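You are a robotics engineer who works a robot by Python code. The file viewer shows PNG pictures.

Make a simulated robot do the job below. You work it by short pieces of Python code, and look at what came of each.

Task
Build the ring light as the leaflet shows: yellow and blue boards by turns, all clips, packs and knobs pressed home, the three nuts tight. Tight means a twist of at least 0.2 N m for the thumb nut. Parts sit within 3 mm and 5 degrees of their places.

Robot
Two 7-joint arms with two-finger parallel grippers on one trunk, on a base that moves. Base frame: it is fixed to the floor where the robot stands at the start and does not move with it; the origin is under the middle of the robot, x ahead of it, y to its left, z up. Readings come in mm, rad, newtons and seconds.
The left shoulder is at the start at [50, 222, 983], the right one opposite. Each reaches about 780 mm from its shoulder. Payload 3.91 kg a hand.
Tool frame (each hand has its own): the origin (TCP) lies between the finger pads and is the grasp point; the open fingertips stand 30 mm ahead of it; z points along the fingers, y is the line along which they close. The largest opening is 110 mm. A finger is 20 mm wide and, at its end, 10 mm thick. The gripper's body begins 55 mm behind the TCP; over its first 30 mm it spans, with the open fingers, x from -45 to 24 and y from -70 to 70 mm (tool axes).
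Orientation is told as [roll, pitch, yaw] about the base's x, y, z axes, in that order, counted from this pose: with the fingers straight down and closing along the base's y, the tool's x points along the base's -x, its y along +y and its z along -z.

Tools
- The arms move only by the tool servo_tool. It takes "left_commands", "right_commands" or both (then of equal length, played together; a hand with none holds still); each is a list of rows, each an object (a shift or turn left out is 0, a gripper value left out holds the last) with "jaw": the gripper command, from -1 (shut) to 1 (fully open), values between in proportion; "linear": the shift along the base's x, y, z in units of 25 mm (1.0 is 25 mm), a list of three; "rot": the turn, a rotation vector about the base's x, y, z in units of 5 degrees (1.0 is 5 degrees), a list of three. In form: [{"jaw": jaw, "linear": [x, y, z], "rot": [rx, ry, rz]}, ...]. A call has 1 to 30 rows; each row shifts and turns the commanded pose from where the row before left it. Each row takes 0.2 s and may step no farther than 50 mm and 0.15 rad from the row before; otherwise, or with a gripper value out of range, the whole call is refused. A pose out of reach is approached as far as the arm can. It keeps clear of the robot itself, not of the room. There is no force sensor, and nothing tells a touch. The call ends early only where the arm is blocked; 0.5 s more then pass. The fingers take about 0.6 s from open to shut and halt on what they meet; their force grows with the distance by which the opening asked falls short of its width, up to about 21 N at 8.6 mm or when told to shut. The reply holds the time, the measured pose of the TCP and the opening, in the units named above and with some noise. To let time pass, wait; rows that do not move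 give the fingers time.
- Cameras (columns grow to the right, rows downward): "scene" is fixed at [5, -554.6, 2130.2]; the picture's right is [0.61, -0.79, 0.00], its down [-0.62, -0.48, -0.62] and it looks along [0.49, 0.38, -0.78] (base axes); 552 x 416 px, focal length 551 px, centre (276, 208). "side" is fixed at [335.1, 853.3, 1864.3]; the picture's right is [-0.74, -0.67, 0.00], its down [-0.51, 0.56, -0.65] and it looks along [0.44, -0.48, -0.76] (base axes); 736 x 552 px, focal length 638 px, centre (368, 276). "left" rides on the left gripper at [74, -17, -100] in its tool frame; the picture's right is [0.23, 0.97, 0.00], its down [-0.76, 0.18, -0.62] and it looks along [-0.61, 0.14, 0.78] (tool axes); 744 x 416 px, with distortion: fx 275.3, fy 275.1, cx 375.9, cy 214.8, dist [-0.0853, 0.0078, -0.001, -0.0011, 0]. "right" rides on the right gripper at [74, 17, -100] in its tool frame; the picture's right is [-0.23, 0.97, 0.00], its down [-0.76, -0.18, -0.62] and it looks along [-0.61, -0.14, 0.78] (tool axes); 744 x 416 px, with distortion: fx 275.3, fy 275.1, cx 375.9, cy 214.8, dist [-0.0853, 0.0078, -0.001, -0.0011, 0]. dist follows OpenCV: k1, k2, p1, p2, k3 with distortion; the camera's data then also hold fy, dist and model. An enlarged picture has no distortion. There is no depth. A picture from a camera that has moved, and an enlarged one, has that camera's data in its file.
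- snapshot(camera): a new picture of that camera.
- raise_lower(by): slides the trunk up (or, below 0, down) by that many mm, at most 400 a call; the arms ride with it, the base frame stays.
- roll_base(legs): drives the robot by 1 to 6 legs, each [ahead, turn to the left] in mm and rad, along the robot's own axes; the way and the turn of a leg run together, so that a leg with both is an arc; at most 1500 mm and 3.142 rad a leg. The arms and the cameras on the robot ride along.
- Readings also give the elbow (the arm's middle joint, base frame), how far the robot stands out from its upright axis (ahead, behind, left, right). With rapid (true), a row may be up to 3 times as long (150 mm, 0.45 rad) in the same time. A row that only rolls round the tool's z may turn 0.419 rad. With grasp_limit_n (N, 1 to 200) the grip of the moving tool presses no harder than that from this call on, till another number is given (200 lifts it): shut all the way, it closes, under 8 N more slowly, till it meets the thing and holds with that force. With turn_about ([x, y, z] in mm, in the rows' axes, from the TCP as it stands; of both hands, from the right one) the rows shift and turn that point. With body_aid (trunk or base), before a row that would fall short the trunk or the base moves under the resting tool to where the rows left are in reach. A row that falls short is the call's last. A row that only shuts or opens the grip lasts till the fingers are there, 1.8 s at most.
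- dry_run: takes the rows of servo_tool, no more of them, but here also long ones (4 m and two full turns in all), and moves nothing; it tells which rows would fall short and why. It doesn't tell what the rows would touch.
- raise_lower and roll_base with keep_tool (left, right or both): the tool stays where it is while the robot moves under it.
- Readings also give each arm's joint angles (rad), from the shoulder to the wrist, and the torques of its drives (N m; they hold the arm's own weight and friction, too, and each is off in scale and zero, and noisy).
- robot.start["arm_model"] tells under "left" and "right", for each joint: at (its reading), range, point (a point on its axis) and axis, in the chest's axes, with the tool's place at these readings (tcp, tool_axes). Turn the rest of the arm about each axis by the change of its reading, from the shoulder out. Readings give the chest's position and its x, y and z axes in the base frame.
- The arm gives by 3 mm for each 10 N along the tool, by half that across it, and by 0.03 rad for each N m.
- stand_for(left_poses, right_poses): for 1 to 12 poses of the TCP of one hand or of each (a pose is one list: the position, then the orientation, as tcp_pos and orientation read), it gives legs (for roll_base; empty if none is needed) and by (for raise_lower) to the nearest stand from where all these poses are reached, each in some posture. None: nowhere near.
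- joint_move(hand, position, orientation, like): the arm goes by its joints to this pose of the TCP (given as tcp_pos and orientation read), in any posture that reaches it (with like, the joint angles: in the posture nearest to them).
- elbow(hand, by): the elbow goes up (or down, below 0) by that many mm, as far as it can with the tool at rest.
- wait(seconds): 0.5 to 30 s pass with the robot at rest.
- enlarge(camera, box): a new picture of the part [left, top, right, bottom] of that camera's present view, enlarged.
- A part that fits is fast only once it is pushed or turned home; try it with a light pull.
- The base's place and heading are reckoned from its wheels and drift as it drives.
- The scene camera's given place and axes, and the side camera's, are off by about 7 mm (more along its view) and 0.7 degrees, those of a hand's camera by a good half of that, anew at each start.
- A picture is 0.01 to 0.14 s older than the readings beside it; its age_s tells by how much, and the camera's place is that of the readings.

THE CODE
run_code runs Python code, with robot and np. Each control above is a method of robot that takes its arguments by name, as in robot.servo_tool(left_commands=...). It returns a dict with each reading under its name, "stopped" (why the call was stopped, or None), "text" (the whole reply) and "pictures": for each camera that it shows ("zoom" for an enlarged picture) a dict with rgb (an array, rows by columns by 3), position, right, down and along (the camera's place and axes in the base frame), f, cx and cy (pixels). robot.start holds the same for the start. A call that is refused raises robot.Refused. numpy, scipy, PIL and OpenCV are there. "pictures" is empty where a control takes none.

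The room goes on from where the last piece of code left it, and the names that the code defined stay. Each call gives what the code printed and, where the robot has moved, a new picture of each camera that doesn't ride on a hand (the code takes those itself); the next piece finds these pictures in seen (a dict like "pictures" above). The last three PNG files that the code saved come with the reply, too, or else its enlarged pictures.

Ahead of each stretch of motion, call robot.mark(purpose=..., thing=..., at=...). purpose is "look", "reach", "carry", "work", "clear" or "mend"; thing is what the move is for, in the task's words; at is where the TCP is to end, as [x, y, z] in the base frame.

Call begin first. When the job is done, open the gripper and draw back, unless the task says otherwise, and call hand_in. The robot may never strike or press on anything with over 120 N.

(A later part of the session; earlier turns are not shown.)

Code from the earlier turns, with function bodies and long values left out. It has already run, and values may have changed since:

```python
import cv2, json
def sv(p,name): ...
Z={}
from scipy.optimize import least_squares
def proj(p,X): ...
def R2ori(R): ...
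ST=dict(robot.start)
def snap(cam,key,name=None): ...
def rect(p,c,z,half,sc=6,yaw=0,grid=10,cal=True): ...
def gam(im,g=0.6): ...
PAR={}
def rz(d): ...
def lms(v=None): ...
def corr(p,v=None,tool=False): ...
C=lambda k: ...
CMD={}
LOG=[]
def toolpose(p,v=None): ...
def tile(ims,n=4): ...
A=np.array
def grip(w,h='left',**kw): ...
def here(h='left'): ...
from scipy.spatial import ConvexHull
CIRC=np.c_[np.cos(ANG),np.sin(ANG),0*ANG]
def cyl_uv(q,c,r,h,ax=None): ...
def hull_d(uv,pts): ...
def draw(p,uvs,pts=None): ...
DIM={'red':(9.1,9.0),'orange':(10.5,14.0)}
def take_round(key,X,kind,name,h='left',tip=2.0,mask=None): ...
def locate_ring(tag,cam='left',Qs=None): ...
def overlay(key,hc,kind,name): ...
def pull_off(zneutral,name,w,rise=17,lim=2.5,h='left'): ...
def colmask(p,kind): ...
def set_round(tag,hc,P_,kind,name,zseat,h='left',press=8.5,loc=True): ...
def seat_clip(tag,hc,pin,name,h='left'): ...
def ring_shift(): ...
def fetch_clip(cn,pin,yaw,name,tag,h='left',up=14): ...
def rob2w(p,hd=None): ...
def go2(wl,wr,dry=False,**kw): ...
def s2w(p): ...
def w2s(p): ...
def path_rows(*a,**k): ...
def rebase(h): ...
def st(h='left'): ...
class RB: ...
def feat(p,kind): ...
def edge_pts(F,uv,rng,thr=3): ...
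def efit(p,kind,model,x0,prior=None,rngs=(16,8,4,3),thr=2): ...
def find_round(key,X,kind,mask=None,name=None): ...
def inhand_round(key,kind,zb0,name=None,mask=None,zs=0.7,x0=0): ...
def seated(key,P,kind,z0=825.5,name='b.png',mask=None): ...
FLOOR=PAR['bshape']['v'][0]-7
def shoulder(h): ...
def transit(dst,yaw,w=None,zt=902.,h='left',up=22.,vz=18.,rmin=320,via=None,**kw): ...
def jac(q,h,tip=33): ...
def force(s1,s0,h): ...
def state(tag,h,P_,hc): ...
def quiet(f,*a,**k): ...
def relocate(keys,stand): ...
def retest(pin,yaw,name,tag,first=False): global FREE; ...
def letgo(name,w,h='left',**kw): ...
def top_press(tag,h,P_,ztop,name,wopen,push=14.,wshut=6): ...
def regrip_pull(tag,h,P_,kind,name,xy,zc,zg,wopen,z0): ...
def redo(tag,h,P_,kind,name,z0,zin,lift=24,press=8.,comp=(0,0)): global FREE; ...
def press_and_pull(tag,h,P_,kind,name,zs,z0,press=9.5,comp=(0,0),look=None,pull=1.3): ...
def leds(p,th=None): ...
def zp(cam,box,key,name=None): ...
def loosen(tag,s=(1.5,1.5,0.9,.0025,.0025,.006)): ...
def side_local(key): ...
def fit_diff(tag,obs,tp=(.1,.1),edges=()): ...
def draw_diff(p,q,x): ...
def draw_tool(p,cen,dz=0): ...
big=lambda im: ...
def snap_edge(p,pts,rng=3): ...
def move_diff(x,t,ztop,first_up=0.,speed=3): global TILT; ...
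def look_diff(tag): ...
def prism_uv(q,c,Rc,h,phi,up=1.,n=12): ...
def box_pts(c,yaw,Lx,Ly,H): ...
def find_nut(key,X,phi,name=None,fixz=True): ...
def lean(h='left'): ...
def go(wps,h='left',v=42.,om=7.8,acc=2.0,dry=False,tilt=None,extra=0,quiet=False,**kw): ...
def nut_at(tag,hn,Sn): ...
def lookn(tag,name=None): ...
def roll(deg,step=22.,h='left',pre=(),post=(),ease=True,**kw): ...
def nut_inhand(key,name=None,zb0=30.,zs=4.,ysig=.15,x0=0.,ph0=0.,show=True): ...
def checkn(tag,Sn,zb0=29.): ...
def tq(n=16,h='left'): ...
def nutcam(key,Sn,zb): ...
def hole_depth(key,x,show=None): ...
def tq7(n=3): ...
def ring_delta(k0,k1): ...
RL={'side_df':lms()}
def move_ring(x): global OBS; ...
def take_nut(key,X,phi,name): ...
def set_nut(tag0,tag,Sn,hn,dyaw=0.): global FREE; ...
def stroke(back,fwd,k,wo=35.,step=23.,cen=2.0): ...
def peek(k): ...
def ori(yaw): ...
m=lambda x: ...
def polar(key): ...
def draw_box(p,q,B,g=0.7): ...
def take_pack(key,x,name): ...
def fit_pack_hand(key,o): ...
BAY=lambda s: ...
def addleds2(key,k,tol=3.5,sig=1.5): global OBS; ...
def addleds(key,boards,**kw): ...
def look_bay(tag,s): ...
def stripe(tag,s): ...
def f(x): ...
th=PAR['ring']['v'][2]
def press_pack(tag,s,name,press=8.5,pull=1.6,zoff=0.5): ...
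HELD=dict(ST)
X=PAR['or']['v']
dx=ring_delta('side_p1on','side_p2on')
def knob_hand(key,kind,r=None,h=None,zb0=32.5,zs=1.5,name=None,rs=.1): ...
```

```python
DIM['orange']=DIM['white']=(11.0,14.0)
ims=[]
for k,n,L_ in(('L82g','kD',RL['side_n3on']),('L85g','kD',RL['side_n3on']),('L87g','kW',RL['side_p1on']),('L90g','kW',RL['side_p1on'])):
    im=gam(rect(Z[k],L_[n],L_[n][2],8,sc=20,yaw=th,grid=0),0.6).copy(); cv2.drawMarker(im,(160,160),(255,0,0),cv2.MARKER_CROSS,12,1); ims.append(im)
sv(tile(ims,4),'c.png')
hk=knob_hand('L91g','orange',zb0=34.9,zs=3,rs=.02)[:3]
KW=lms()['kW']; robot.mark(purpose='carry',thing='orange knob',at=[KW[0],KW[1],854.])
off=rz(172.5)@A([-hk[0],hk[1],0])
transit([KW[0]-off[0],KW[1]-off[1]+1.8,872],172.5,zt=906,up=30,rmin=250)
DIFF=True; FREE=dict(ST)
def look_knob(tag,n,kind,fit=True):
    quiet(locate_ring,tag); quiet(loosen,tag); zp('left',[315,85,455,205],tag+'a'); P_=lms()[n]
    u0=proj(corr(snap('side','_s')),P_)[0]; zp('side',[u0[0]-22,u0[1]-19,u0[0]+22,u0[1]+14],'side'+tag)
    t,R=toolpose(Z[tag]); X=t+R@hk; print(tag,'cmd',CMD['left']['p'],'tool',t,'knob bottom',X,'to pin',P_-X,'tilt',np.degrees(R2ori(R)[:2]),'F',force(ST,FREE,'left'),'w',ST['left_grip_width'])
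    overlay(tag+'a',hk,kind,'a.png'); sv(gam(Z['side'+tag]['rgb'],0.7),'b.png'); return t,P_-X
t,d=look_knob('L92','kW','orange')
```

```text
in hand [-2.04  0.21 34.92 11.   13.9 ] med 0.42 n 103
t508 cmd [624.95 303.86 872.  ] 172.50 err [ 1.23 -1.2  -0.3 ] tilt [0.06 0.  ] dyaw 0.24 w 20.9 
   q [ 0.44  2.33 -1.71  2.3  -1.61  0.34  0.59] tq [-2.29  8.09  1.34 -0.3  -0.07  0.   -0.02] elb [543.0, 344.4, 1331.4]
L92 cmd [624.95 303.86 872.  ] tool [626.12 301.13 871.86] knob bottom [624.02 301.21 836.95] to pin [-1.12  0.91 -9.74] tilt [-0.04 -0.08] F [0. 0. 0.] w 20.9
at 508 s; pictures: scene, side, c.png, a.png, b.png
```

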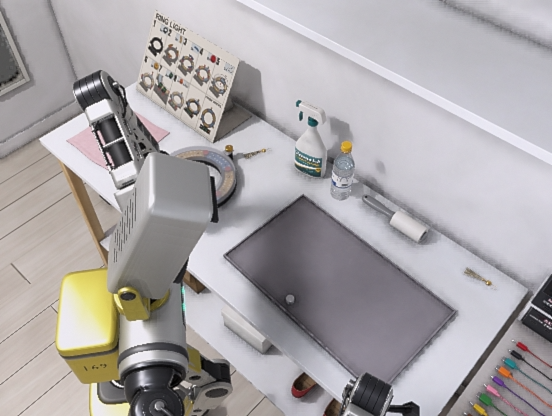

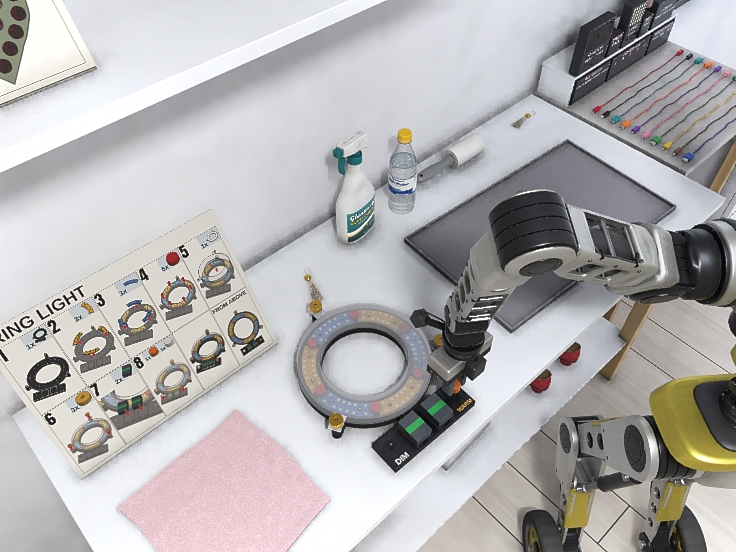

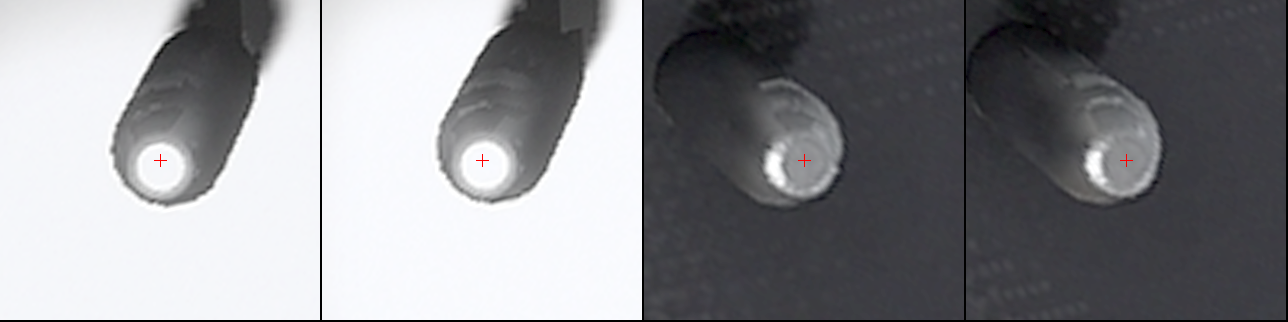

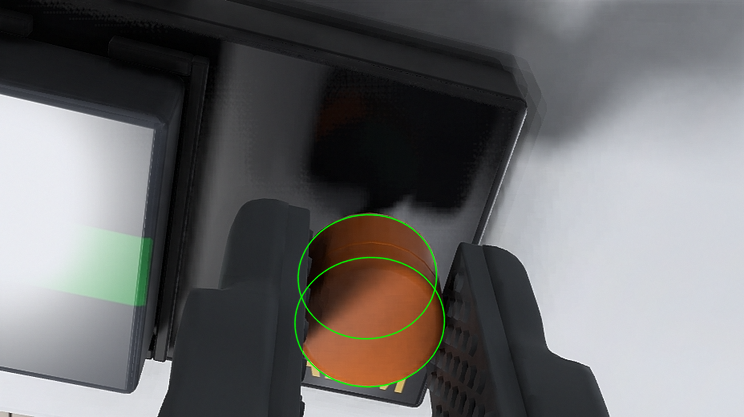

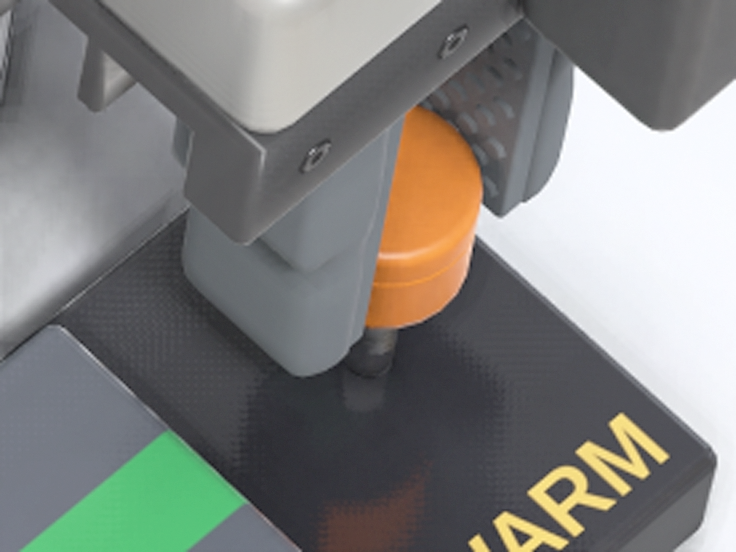

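```python
def side_check(tag,n,foot,edge):
    q=dict(C('side'+tag)); P_=lms()[n]; m=A(foot)-proj(q,A([P_[0],P_[1],819.]))[0]; q['cx']+=m[0]; q['cy']+=m[1]
    t,R=toolpose(Z[tag]); cam=corr(Z[tag+'a'],None,True)['position']; X=lambda s:t+R@(cam+(hk-cam)*s)
    s=least_squares(lambda s:hull_d(cyl_uv(q,X(s[0])+[s[1],s[2],0],11*s[0],14*s[0],A([0,0,1.])),A(edge,float)).tolist()+[s[1]/.1,s[2]/.1],[1.,0,0]); print(s.x,s.fun.round(1),'in hand',cam+(hk-cam)*s.x[0],'to pin',P_-X(s.x[0]))
    sv(draw(Z['side'+tag],[cyl_uv(q,X(s.x[0]),11,14,A([0,0,1.])),proj(q,2.6*CIRC+[P_[0],P_[1],819.])]),'a.png'); return cam+(hk-cam)*s.x[0]
hk2=side_check('L92','kW',(370,358),[(382,328),(420,322),(450,302),(467,273),(482,200),(478,160),(450,123),(420,107)])
```

```text
[ 0.98 -0.15 -0.42] [ 0.1  0.7  0.4  0.2 -0.1  1.8  2.6  1.7 -1.5 -4.2] in hand [-0.48 -0.26 31.89] to pin [ -2.73   0.64 -12.77]
at 508 s; pictures: a.png
```

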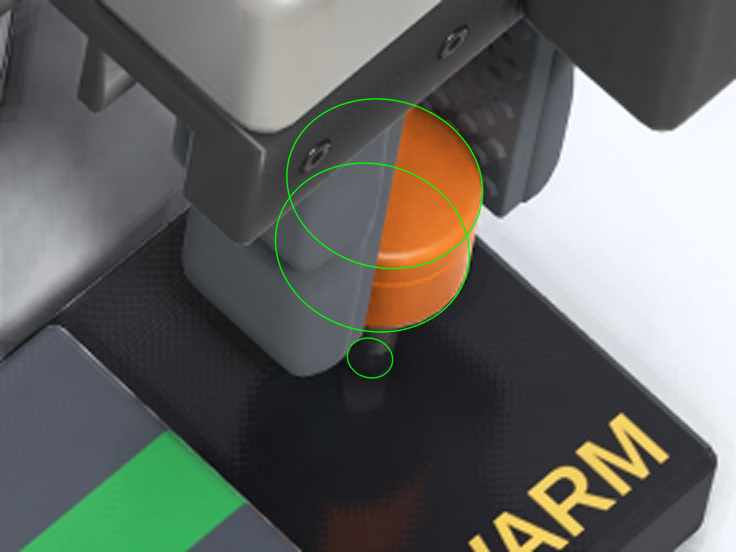

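```python
def knob_pts(c,r,h,rb,ax):
    P=[]
    for a in np.radians([0,22,45,68,90]):
        rr=r-rb+rb*np.cos(a); P.append(c+rr*CIRC+ax*(h-rb+rb*np.sin(a)))
        r2=r-.5+.5*np.cos(a); P.append(c+r2*CIRC+ax*(.5-.5*np.sin(a)))
    return np.vstack(P)
def knob_two(tag,n,kind,foot,x0,umin,rb0=1.5):
    ps=Z['side'+tag]; q=dict(C('side'+tag)); P_=lms()[n]; m=A(foot)-proj(q,A([P_[0],P_[1],819.]))[0]; q['cx']+=m[0]; q['cy']+=m[1]
    t,R=toolpose(Z[tag]); ph=Z[tag+'a']; qh=corr(ph,None,True); Fs,Fh=feat(ps,kind),feat(ph,kind)
    mh=lambda x:proj(qh,knob_pts(x[:3],x[3],x[4],x[5],A([0,0,-1.]))); ms=lambda x:proj(q,knob_pts(x[:3],x[3],x[4],x[5],A([0,0,-1.]))@R.T+t+[x[6],x[7],0])
    x=A([*x0,10.9,14,rb0,0,0.])
    for rg in(10,6,4,3):
        eh=edge_pts(Fh,mh(x),rg,2); es=edge_pts(Fs,ms(x),rg,2); es=es[umin(es)]
        s=least_squares(lambda x:np.r_[(hull_d(mh(x),eh)-.3)*np.sqrt(8/len(eh))/.4,(hull_d(ms(x),es)-.3)*np.sqrt(5/len(es))/.6,(x[3]-11)/.2,(x[4]-14)/.4,(x[5]-rb0)/.5,(x[1]-.2)/.15,x[6:]/.25],x,loss='soft_l1',f_scale=.6); x=s.x
    print(x,len(eh),len(es),np.median(abs(hull_d(mh(x),eh)-.3)),np.median(abs(hull_d(ms(x),es)-.3)),'to pin',P_-(t+R@x[:3]))
    a=gam(ps['rgb'],.7).copy(); b=gam(ph['rgb'],.7).copy()
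    for im,uv in((a,ms(x)),(b,mh(x))):
        for u in uv[ConvexHull(uv).vertices][::2]: cv2.circle(im,(int(u[0]),int(u[1])),1,(0,255,0),-1)
    sv(np.hstack([a[60:410,230:560],b[66:416,210:540]]),'a.png'); return x
xk=knob_two('L92','kW','orange',(370,358),[-.6,0,32.3],lambda e:e[:,0]>408-(e[:,1]-107)*0.16)
```

```text
[-0.41 -0.21 32.48 10.81 15.17  1.38  0.   -0.49] 94 64 0.2527427604712784 0.24997090592282234 to pin [ -2.8    0.7  -12.18]
at 508 s; pictures: a.png
```

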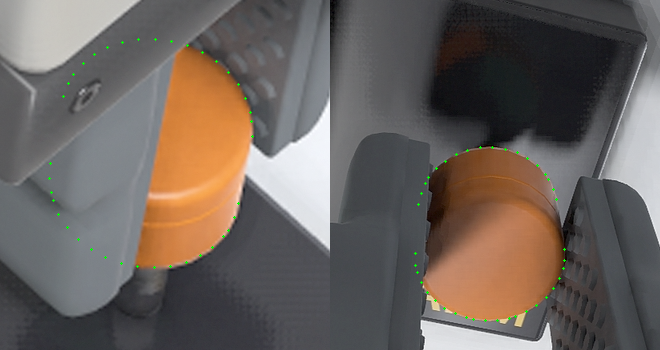

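```python
hk=A([-0.6,0.1,32.6])
def knob_on(tag0,tag,n,kind):
    global FREE
    t,R=toolpose(Z[tag0]); d=lms()[n]-(t+R@hk); p,y=here()
    go([(p+[d[0],d[1],d[2]/2],y,None,3),(p+d+[0,0,2.3],y,None,2.5)],acc=1,extra=1,quiet=True); t,d=look_knob(tag,n,kind); FREE=dict(ST)
    assert np.linalg.norm(d[:2])<1.8 and d[2]<-.3
    p,y=here(); dd=d*[1,1,0]*(0.85 if np.linalg.norm(d[:2])>.35 else 0)
    go([(p+dd+[0,0,-0.8],y,None,1),(p+dd+[0,0,d[2]-7.5],y,None,2)],acc=1,extra=1,quiet=True); return look_knob(tag+'s',n,kind)
t,d=knob_on('L92','L93','kW','orange')
```

```text
L93 cmd [622.38 304.84 862.24] tool [622.86 302.69 861.82] knob bottom [622.23 302.62 829.22] to pin [ 0.67 -0.5  -2.02] tilt [ 0.08 -0.03] F [ 0.46  0.27 -2.9 ] w 20.9
L93s cmd [622.95 304.41 852.72] tool [623.68 302.   853.  ] knob bottom [622.97 301.96 820.4 ] to pin [-0.07  0.16  6.81] tilt [ 0.05 -0.18] F [-0.13 -0.12  1.36] w 20.9
at 511 s; pictures: scene, side, a.png, b.png
```

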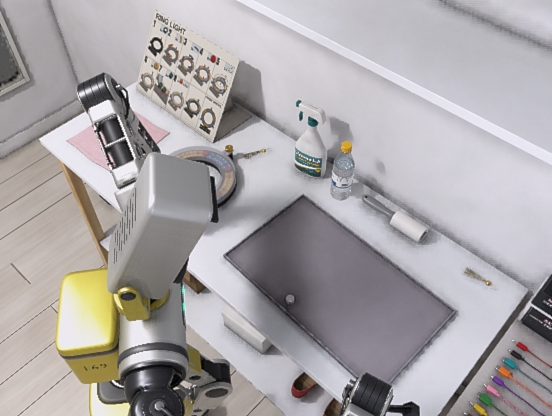

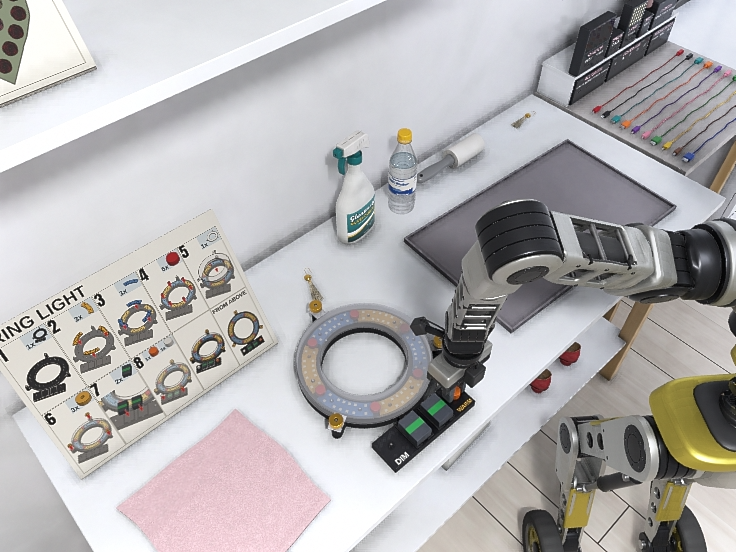

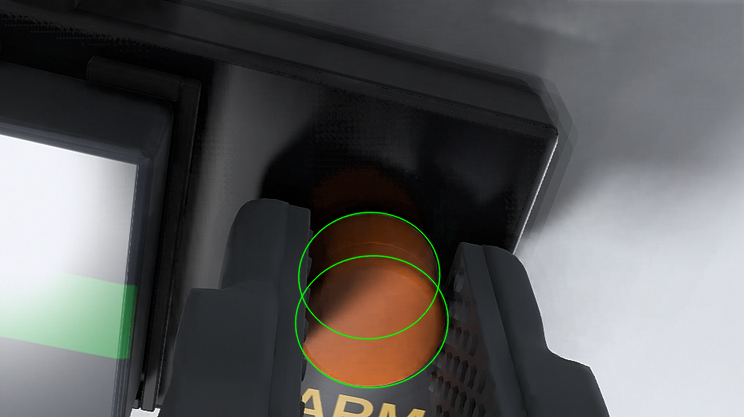

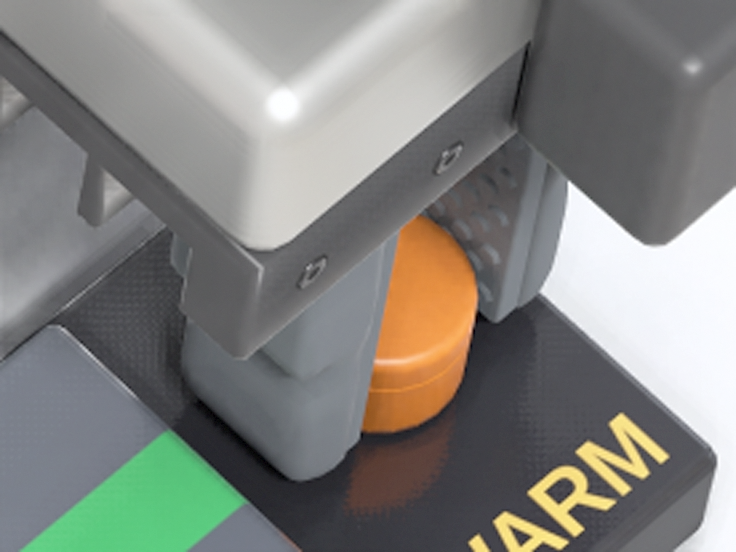

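```python
def press_knob(tag,n,kind,name,press=8.8,pull=2.0):
    t,R=toolpose(Z[tag]); p,y=here(); zn=p[2]-((t+R@hk)[2]-819.1); robot.mark(purpose='work',thing=name,at=[p[0],p[1],zn])
    go([([p[0],p[1],zn-press],y,None,2.5)],acc=.6,extra=2,quiet=True); t1,_=look_knob(tag+'p',n,kind); z1=seated(tag+'pa',lms()[n],kind,z0=819,name=None)
    zn=t1[2]
    go([([p[0],p[1],zn-1.],y,None,3),([p[0],p[1],zn+pull],y,None,1)],acc=.6,extra=1,quiet=True); t2,_=look_knob(tag+'u',n,kind); z2=seated(tag+'ua',lms()[n],kind,z0=819,name=None)
    print('tool rose by %.2f, knob by %.2f'%(t2[2]-t1[2],z2-z1)); return t2
t2=press_knob('L93s','kW','orange','orange knob')
```

```text
L93sp cmd [622.95 304.41 842.62] tool [623.57 301.86 847.41] knob bottom [623.11 301.94 814.81] to pin [-0.21  0.17 12.39] tilt [-0.22  0.23] F [ -1.51  -1.33 -11.71] w 21.5
seated bottom z [817.75] med 0.61
L93su cmd [622.95 304.41 849.41] tool [623.78 301.68 847.79] knob bottom [623.23 301.7  815.19] to pin [-0.33  0.42 12.02] tilt [-0.08  0.1 ] F [-0.48  0.18  6.2 ] w 21.1
seated bottom z [818.21] med 0.50
tool rose by 0.38, knob by 0.46
at 513 s; pictures: scene, side, a.png, b.png
```

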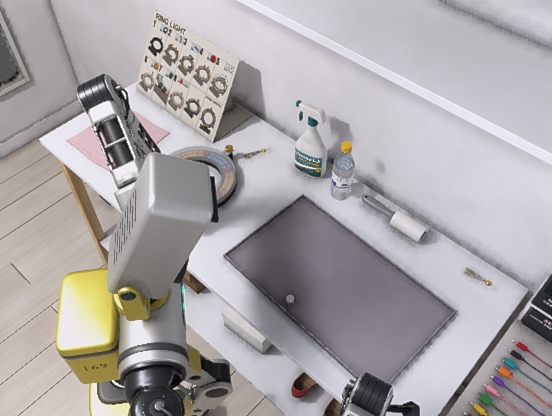

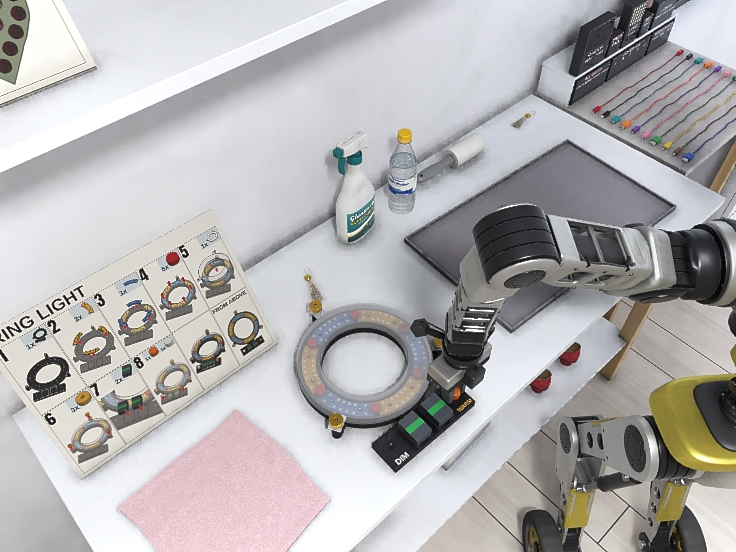

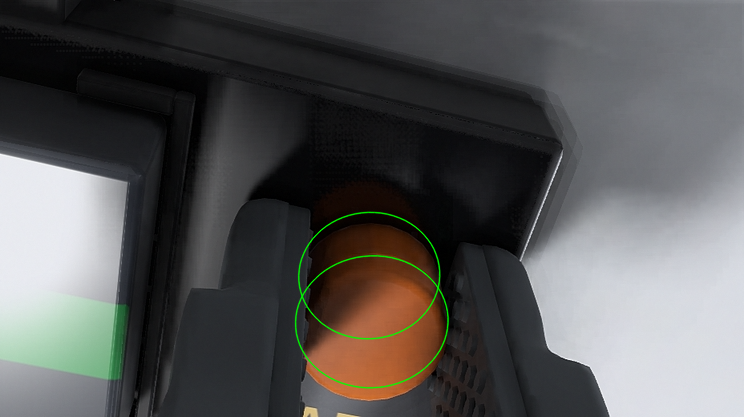

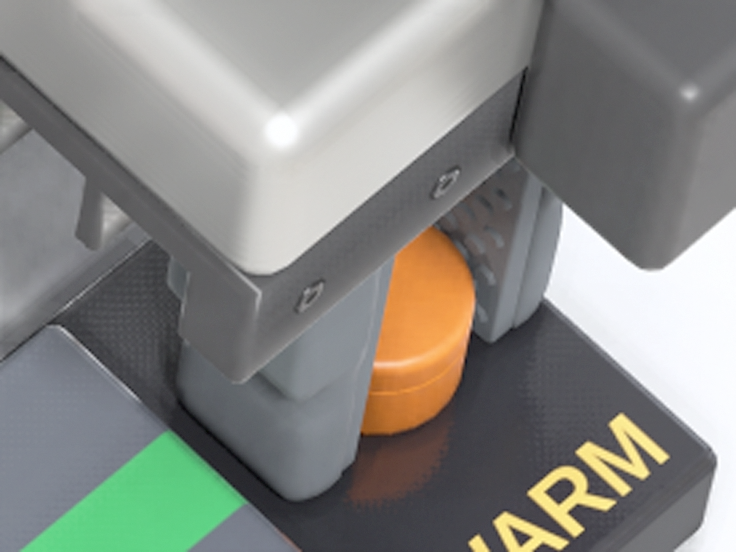

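```python
def knob_shift(k0,k1,box):
    l,t_,r,b=box; f=lambda k:cv2.resize(Z[k]['rgb'][...,0].astype(np.float32)-Z[k]['rgb'][...,2],None,fx=4,fy=4,interpolation=cv2.INTER_CUBIC)
    m=cv2.matchTemplate(f(k1)[(t_-20)*4:(b+20)*4,(l-20)*4:(r+20)*4],f(k0)[t_*4:b*4,l*4:r*4],cv2.TM_CCOEFF_NORMED); _,mx,_,loc=cv2.minMaxLoc(m); print(k0,k1,'shift px',A(loc)/4-20,round(mx,2))
BX=(390,340,475,450)
knob_shift('sideL93s','sideL93sp',BX); knob_shift('sideL93sp','sideL93su',BX)
p,y=here(); go([(p+[0,0,1.0],y,None,.6)],acc=.6,extra=1,quiet=True); t3,_=look_knob('L93v','kW','orange'); knob_shift('sideL93sp','sideL93v',BX); HELD=dict(ST)
```

```text
sideL93s sideL93sp shift px [-2.5  2.5] 1.0
sideL93sp sideL93su shift px [0. 0.] 1.0
L93v cmd [622.95 304.41 850.41] tool [623.97 301.78 850.01] knob bottom [623.45 301.77 817.41] to pin [-0.55  0.35  9.79] tilt [-0.05  0.15] F [-1.01 -0.75  2.86] w 21.1
sideL93sp sideL93v shift px [-0.5 -9. ] 1.0
at 514 s; pictures: scene, side, a.png, b.png
```

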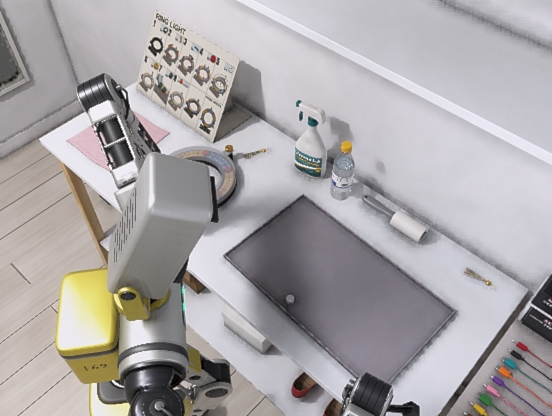

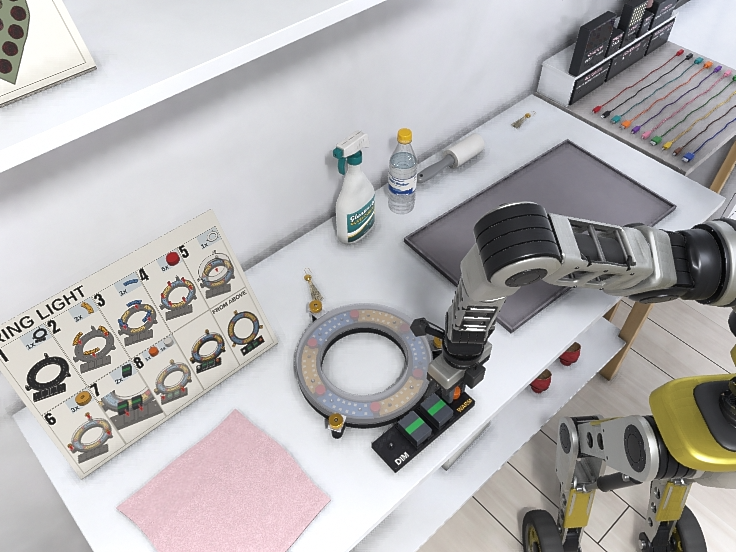

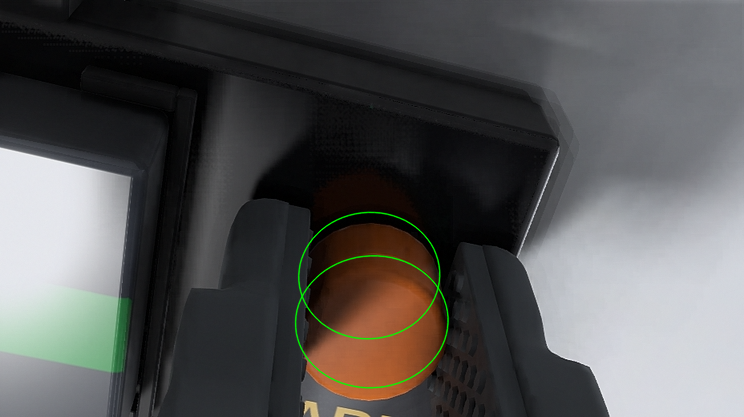

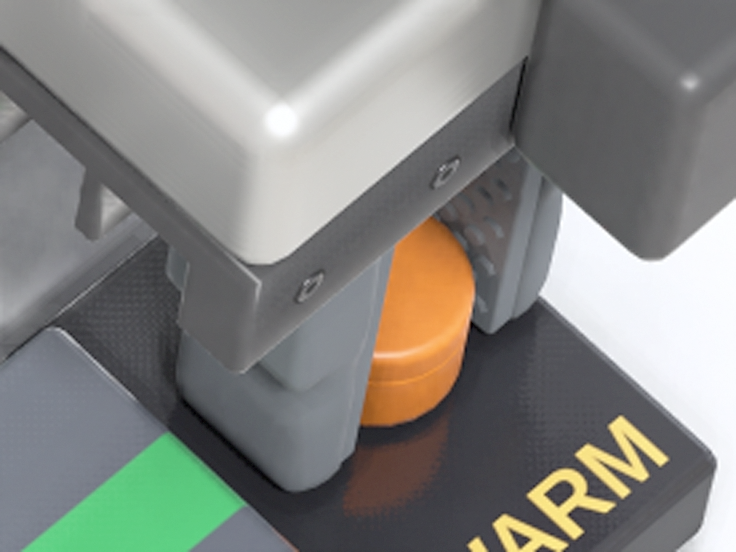

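```python
for h,p_,y_,s_ in LOG[-7:]: print(p_.round(2),s2w(s_['left_tcp_pos']).round(1),s_['left_joint torques'],force(s_,LOG[-7][3],'left').round(1))
```

```text
[ 873.94 -177.    839.55] [ 875.1 -178.6  840.3] [14.62, 1.96, 3.34, 3.1, -0.04, -0.06, 0.08] [0. 0. 0.]
[624.95 303.86 872.  ] [626.2 302.7 871.7] [-2.29, 8.09, 1.34, -0.3, -0.07, 0.0, -0.02] [ 0.3  6.3 10.6]
[622.38 304.84 862.24] [623.9 304.1 861.3] [-1.49, 7.75, 0.94, -0.65, -0.08, -0.04, 0.05] [0.5 6.  9.3]
[622.95 304.41 852.72] [623.9 303.4 853.7] [-1.67, 7.99, 1.06, -0.37, -0.11, -0.04, 0.05] [-0.   5.4 10.9]
[622.95 304.41 842.62] [623.4 304.1 848. ] [-2.0, 4.19, 0.14, 0.44, 0.05, -0.03, -0.04] [-1.8  3.8 -1.9]
[622.95 304.41 849.41] [623.4 304.2 848. ] [-2.21, 8.81, 1.65, 0.04, -0.18, 0.11, 0.04] [-0.7  5.3 16.3]
[622.95 304.41 850.41] [624.1 303.8 850.9] [-1.95, 7.81, 1.27, 0.07, -0.01, 0.0, 0.01] [-1.2  4.5 12.8]
at 514 s; pictures: none, as the robot has not moved
```

```python
p,y=here(); KW=lms()['kW']; robot.mark(purpose='mend',thing='orange knob',at=[p[0],p[1],852.])
hk=A([-0.55,0.1,28.6])
go([(p+[-0.3,0.2,8.5],y,None,4)],acc=1,extra=1,quiet=True); t,d=look_knob('L94','kW','orange'); FREE=dict(ST)
assert np.linalg.norm(d[:2])<1.5 and d[2]<-.5
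p,y=here(); dd=d*[1,1,0]*(0.85 if np.linalg.norm(d[:2])>.35 else 0)
go([(p+dd+[0,0,-0.8],y,None,1),(p+dd+[0,0,d[2]-7.2],y,None,2.5)],acc=1,extra=1,quiet=True); t,d=look_knob('L94s','kW','orange'); assert d[2]>5.5
quiet(grip,26.5); p,y=here(); go([(p+[0,0,4.5],y,None,3)],acc=1,quiet=True); quiet(grip,0)
t,d=look_knob('L94g','kW','orange'); knob_shift('sideL93sp','sideL94g',BX); FREE=dict(ST)
```

```text
L94 cmd [622.65 304.61 858.91] tool [623.16 301.27 858.93] knob bottom [622.69 301.2  830.33] to pin [ 0.21  0.91 -3.13] tilt [0.06 0.18] F [-1.54 -1.49  7.49] w 21.1
L94s cmd [622.83 305.39 848.59] tool [623.53 302.31 848.94] knob bottom [623.03 302.3  820.34] to pin [-0.13 -0.19  6.87] tilt [-0.06  0.1 ] F [ 0.35  1.24 -3.68] w 21.1
L94g cmd [622.83 305.39 853.09] tool [624.4  302.38 852.36] knob bottom [623.95 302.28 823.75] to pin [-1.05 -0.17  3.45] tilt [0.1  0.24] F [-0.16  1.92 -3.33] w 21.0
sideL93sp sideL94g shift px [-3.  1.] 1.0
at 519 s; pictures: scene, side, a.png, b.png
```

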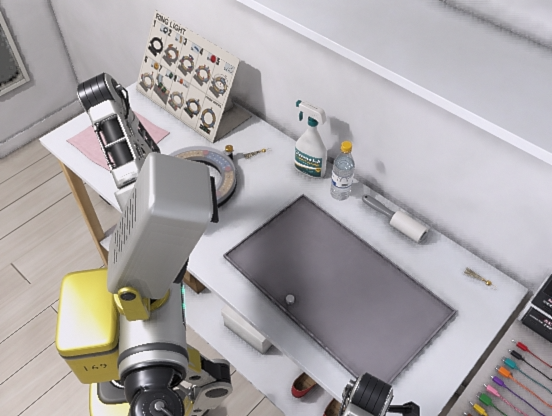

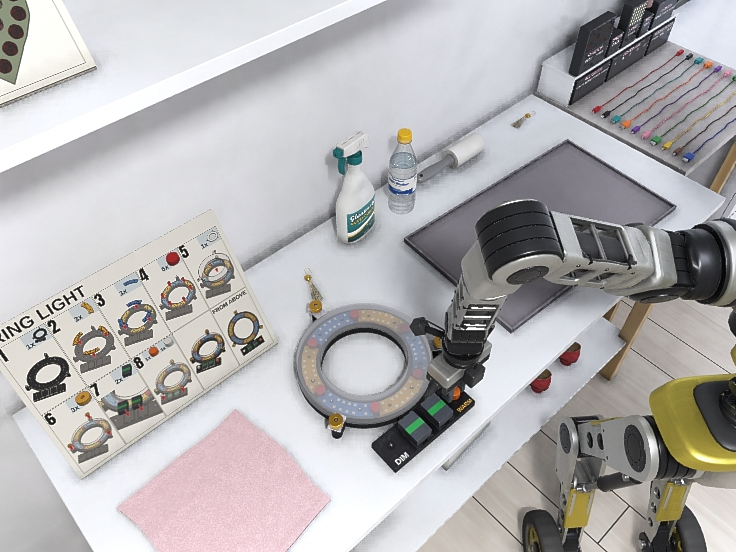

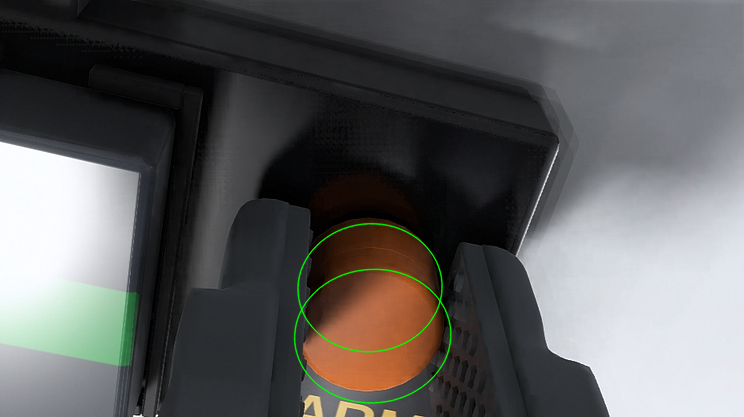

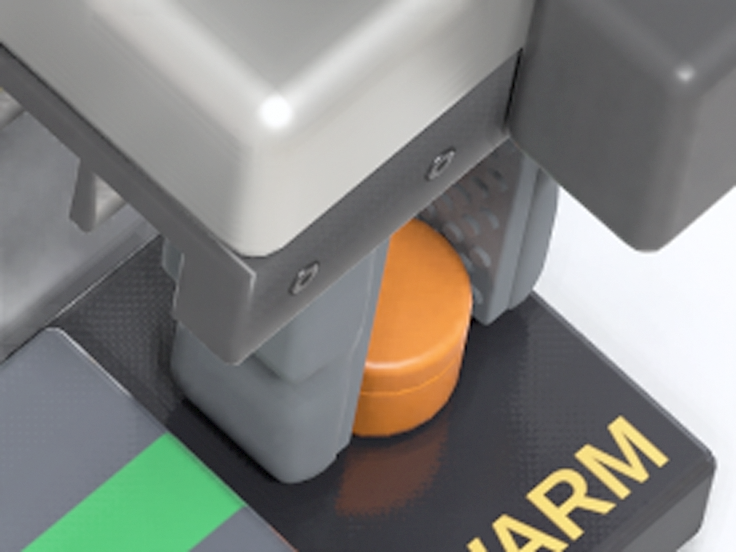

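```python
hk=A([-1.4,0.1,33.2])
t2=press_knob('L94g','kW','orange','orange knob',press=8.3,pull=1.8); knob_shift('sideL94gp','sideL94gu',BX); knob_shift('sideL94g','sideL94gp',BX); print(s2w(LOG[-2][3]['left_tcp_pos']),s2w(ST['left_tcp_pos']))
```

```text
L94gp cmd [622.83 305.39 844.73] tool [623.98 301.8  849.38] knob bottom [622.86 301.9  816.17] to pin [ 0.04  0.22 11.04] tilt [-0.1   0.47] F [ -1.09  -0.13 -14.25] w 21.0
seated bottom z [818.04] med 0.52
L94gu cmd [622.83 305.39 851.18] tool [624.16 301.73 849.51] knob bottom [622.83 301.83 816.31] to pin [ 0.06  0.29 10.9 ] tilt [-0.06  0.13] F [0.93 0.23 3.15] w 21.0
seated bottom z [818.17] med 0.46
tool rose by 0.14, knob by 0.13
sideL94gp sideL94gu shift px [-0.25  0.  ] 1.0
sideL94g sideL94gp shift px [2.25 4.25] 1.0
[623.79 303.97 849.7 ] [623.99 304.07 849.7 ]
at 522 s; pictures: scene, side, a.png, b.png
```

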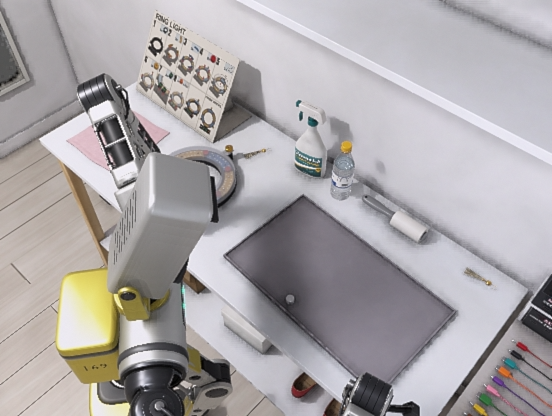

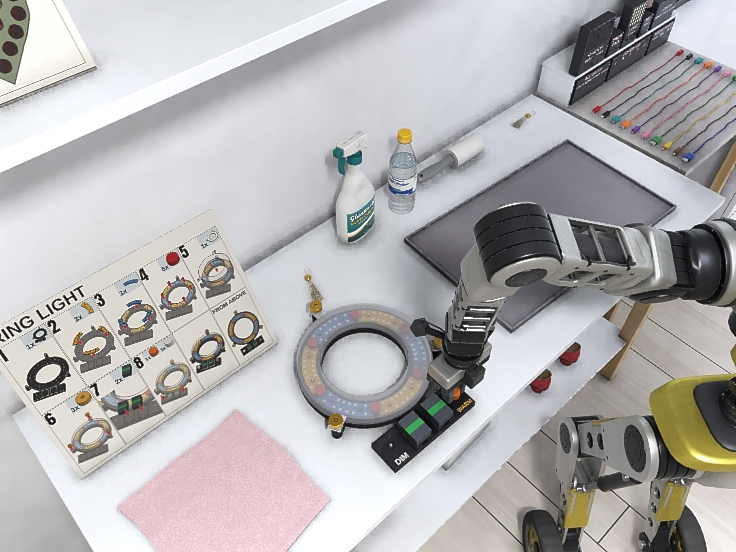

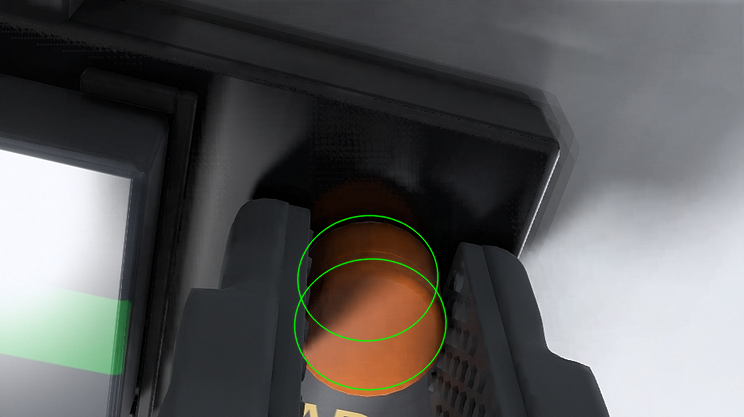

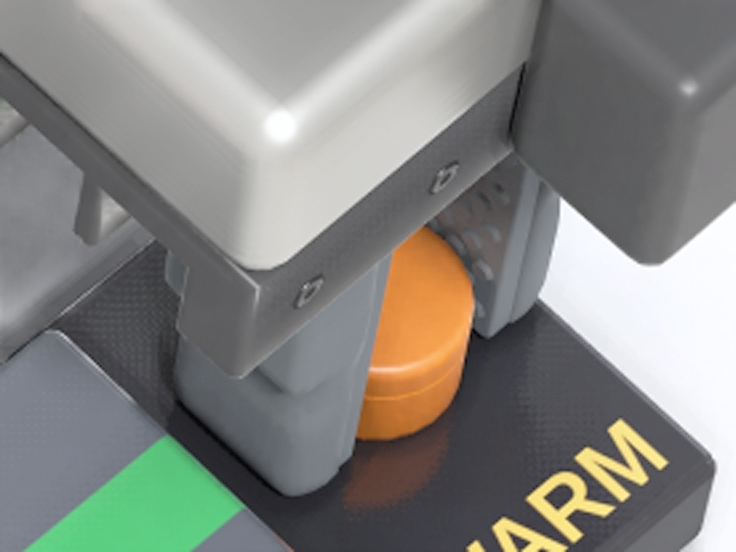

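```python
HELD=dict(ST); letgo('orange knob',28); t3,_=look_knob('L95','kW','orange'); print('spring',t3[2]-t2[2],s2w(ST['left_tcp_pos']),'pull',force(HELD,ST,'left')); knob_shift('sideL94gu','sideL95',BX)
```

```text
L95 cmd [622.83 305.39 851.18] tool [624.37 302.08 851.15] knob bottom [623.09 302.18 817.94] to pin [-0.19 -0.06  9.26] tilt [-0.07  0.19] F [ 0.02 -1.91  3.53] w 28.1
spring 1.634230249779307 [623.99 304.37 851.8 ] pull [ 0.91  2.13 -0.39]
sideL94gu sideL95 shift px [0.25 0.  ] 1.0
at 522 s; pictures: scene, side, a.png, b.png
```

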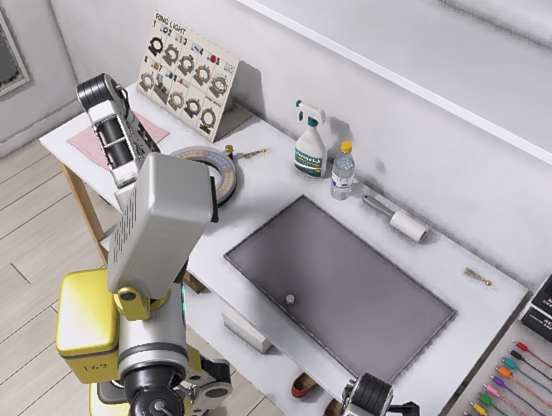

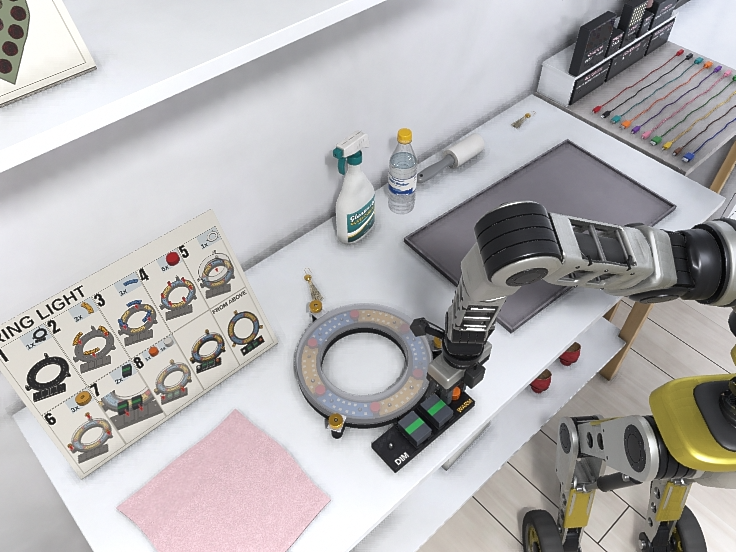

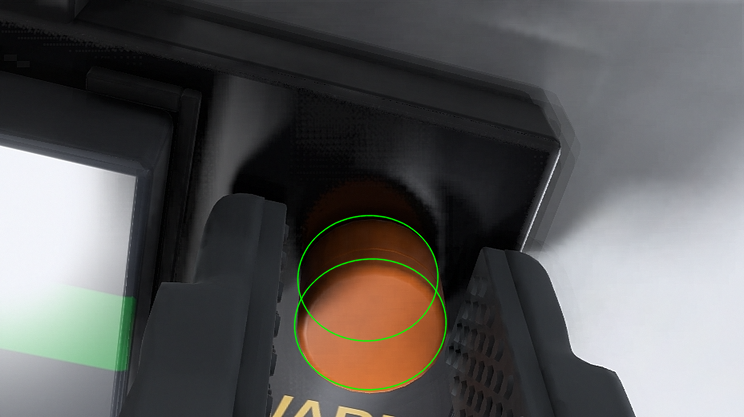

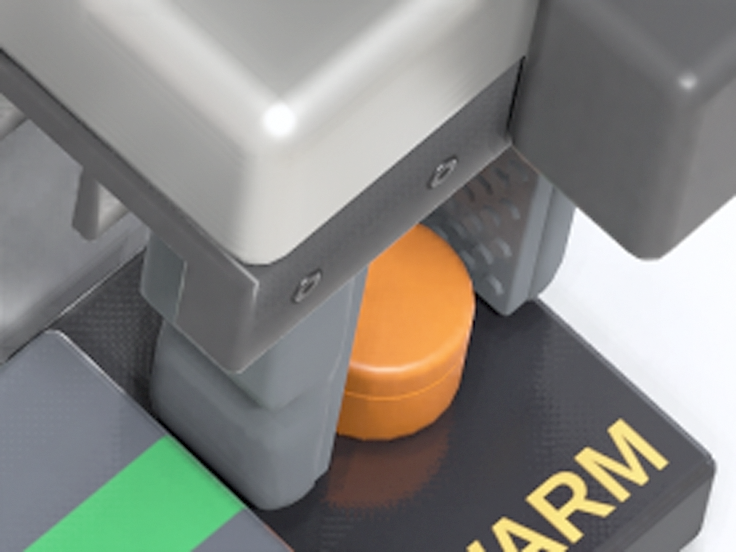

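```python
X=A([618.5,-134.5,0]); robot.mark(purpose='reach',thing='white knob',at=[X[0],X[1],841.])
transit([X[0],X[1]+1.5,863],172.5,w=34,up=24,zt=896,rmin=250)
DIFF=False
zp('left',[315,85,455,205],'L96h'); x=find_round('L96h',X,'white',name='a.png')
zp('side',[275,290,495,480],'side_k1on','b.png'); dx=ring_delta('side_p2on','side_k1on'); move_ring(dx); RL['side_k1on']=lms()
```

```text
t526 cmd [ 618.5 -133.   863. ] 172.50 err [-1.11  0.2   0.5 ] tilt [-0.17  0.23] dyaw 0.13 w 33.3 
   q [ 0.81  0.75 -1.08  2.06 -2.08  1.75  1.78] tq [ 9.02  1.87  4.44  2.85 -0.03 -0.02 -0.05] elb [697.6, 137.5, 1011.9]
found [ 618.18 -133.62   10.9 ] med 0.02 n 140 minus tool [-1.28 -0.2 ] tool z 863.5103451068449
ring moved [-0.21  0.21 -0.15] 19 res 0.17476668970869014
at 526 s; pictures: scene, side, a.png, b.png
```

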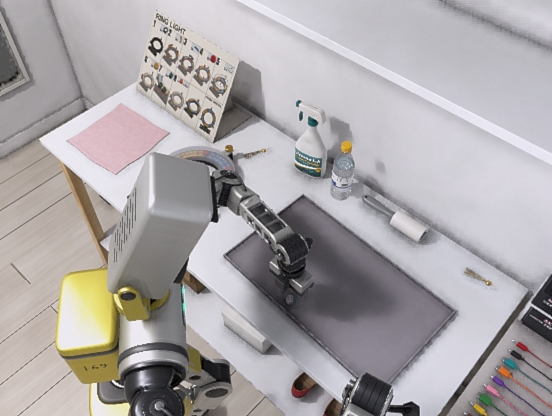

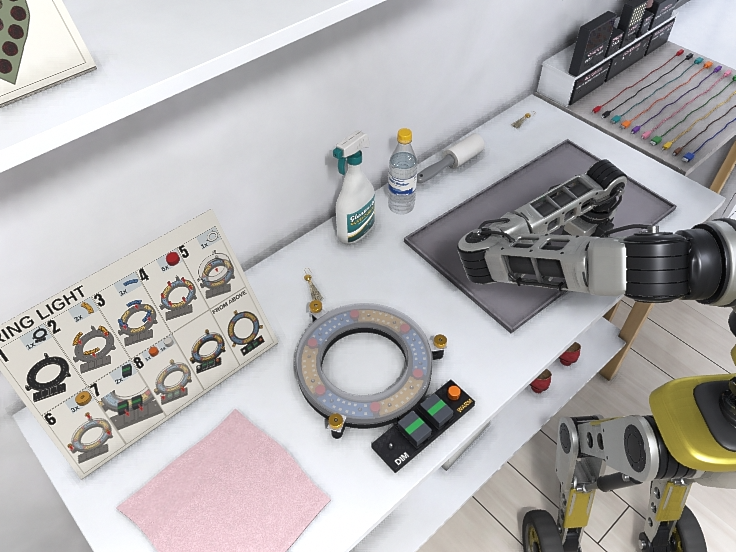

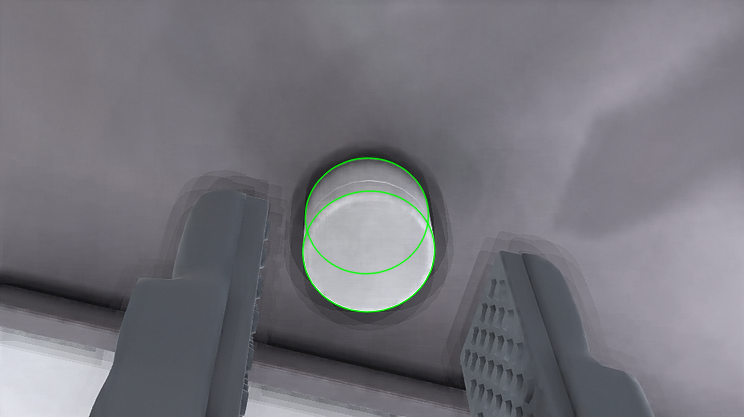

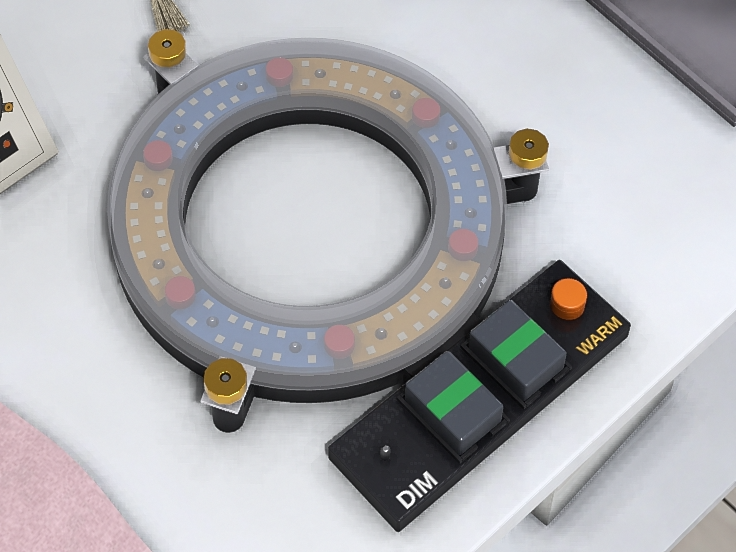

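```python
take_round('L96h',X,'white','white knob',tip=4.3)
zp('left',[315,85,455,205],'L96g')
def knob_hand2(key,kind,z0,zs=1.0):
    p=Z[key]; q=corr(p,None,True); m=lambda x:proj(q,knob_pts(x[:3],10.81,15.17,1.38,A([0,0,-1.])))
    x,e,n=efit(p,kind,m,[0,0,z0],lambda x:[(x[2]-z0)/zs,x[1]/.2],rngs=(20,12,6,3)); print(key,'in hand',x,'med %.2f n %d'%(e,n)); sv(draw(p,[m(x)]),'c.png'); return x
knob_hand2('L91g','orange',33.1); hk=knob_hand2('L96g','white',toolpose(Z['L96g'])[0][2]-FLOOR-0.7)
KD=lms()['kD']; robot.mark(purpose='carry',thing='white knob',at=[KD[0],KD[1],853.])
off=rz(172.5)@A([-hk[0],hk[1],0])
transit([KD[0]-off[0]-0.5,KD[1]-off[1]+2.3,872],172.5,zt=906,up=30,rmin=270)
DIFF=True; FREE=dict(ST); t,d=look_knob('L97','kD','white')
```

```text
found [ 618.18 -133.62   10.9 ] med 0.02 n 140 minus tool [-1.28 -0.2 ] tool z 863.5103451068449
t527 cmd [ 617.22 -133.2   840.51] 172.50 err [ 0.36 -2.2  -0.01] tilt [-0.06  0.23] dyaw 0.13 w 33.3 
   q [ 0.78  0.74 -1.11  2.02 -2.13  1.7   1.76] tq [ 8.61  1.48  4.08  2.88 -0.1  -0.06 -0.02] elb [691.0, 138.9, 1005.9]
t528 cmd [ 617.22 -133.2   840.51] 172.50 err [ 0.36 -2.2  -0.31] tilt [-0.06  0.23] dyaw 0.13 w 21.3 
   q [ 0.78  0.74 -1.11  2.02 -2.13  1.7   1.76] tq [9.24 1.47 4.43 3.13 0.04 0.06 0.02] elb [691.0, 138.9, 1005.9]
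L91g in hand [-0.98 -0.06 33.3 ] med 0.12 n 105
L96g in hand [-0.1  -0.18 32.93] med 0.45 n 109
t533 cmd [643.3  459.49 872.  ] 172.50 err [-0.87 -0.6  -1.4 ] tilt [-0.17  0.11] dyaw 0.18 w 21.3 
   q [ 0.99  2.43 -2.02  1.77 -1.16  0.71 -0.3 ] tq [-5.89  5.52  3.18 -1.51 -0.09 -0.08  0.06] elb [456.3, 402.6, 1273.7]
L97 cmd [643.3  459.49 872.  ] tool [643.05 457.69 871.01] knob bottom [643.04 458.04 838.08] to pin [  0.69  -0.65 -10.88] tilt [-0.28  0.06] F [0. 0. 0.] w 21.3
at 533 s; pictures: scene, side, c.png, a.png, b.png
```

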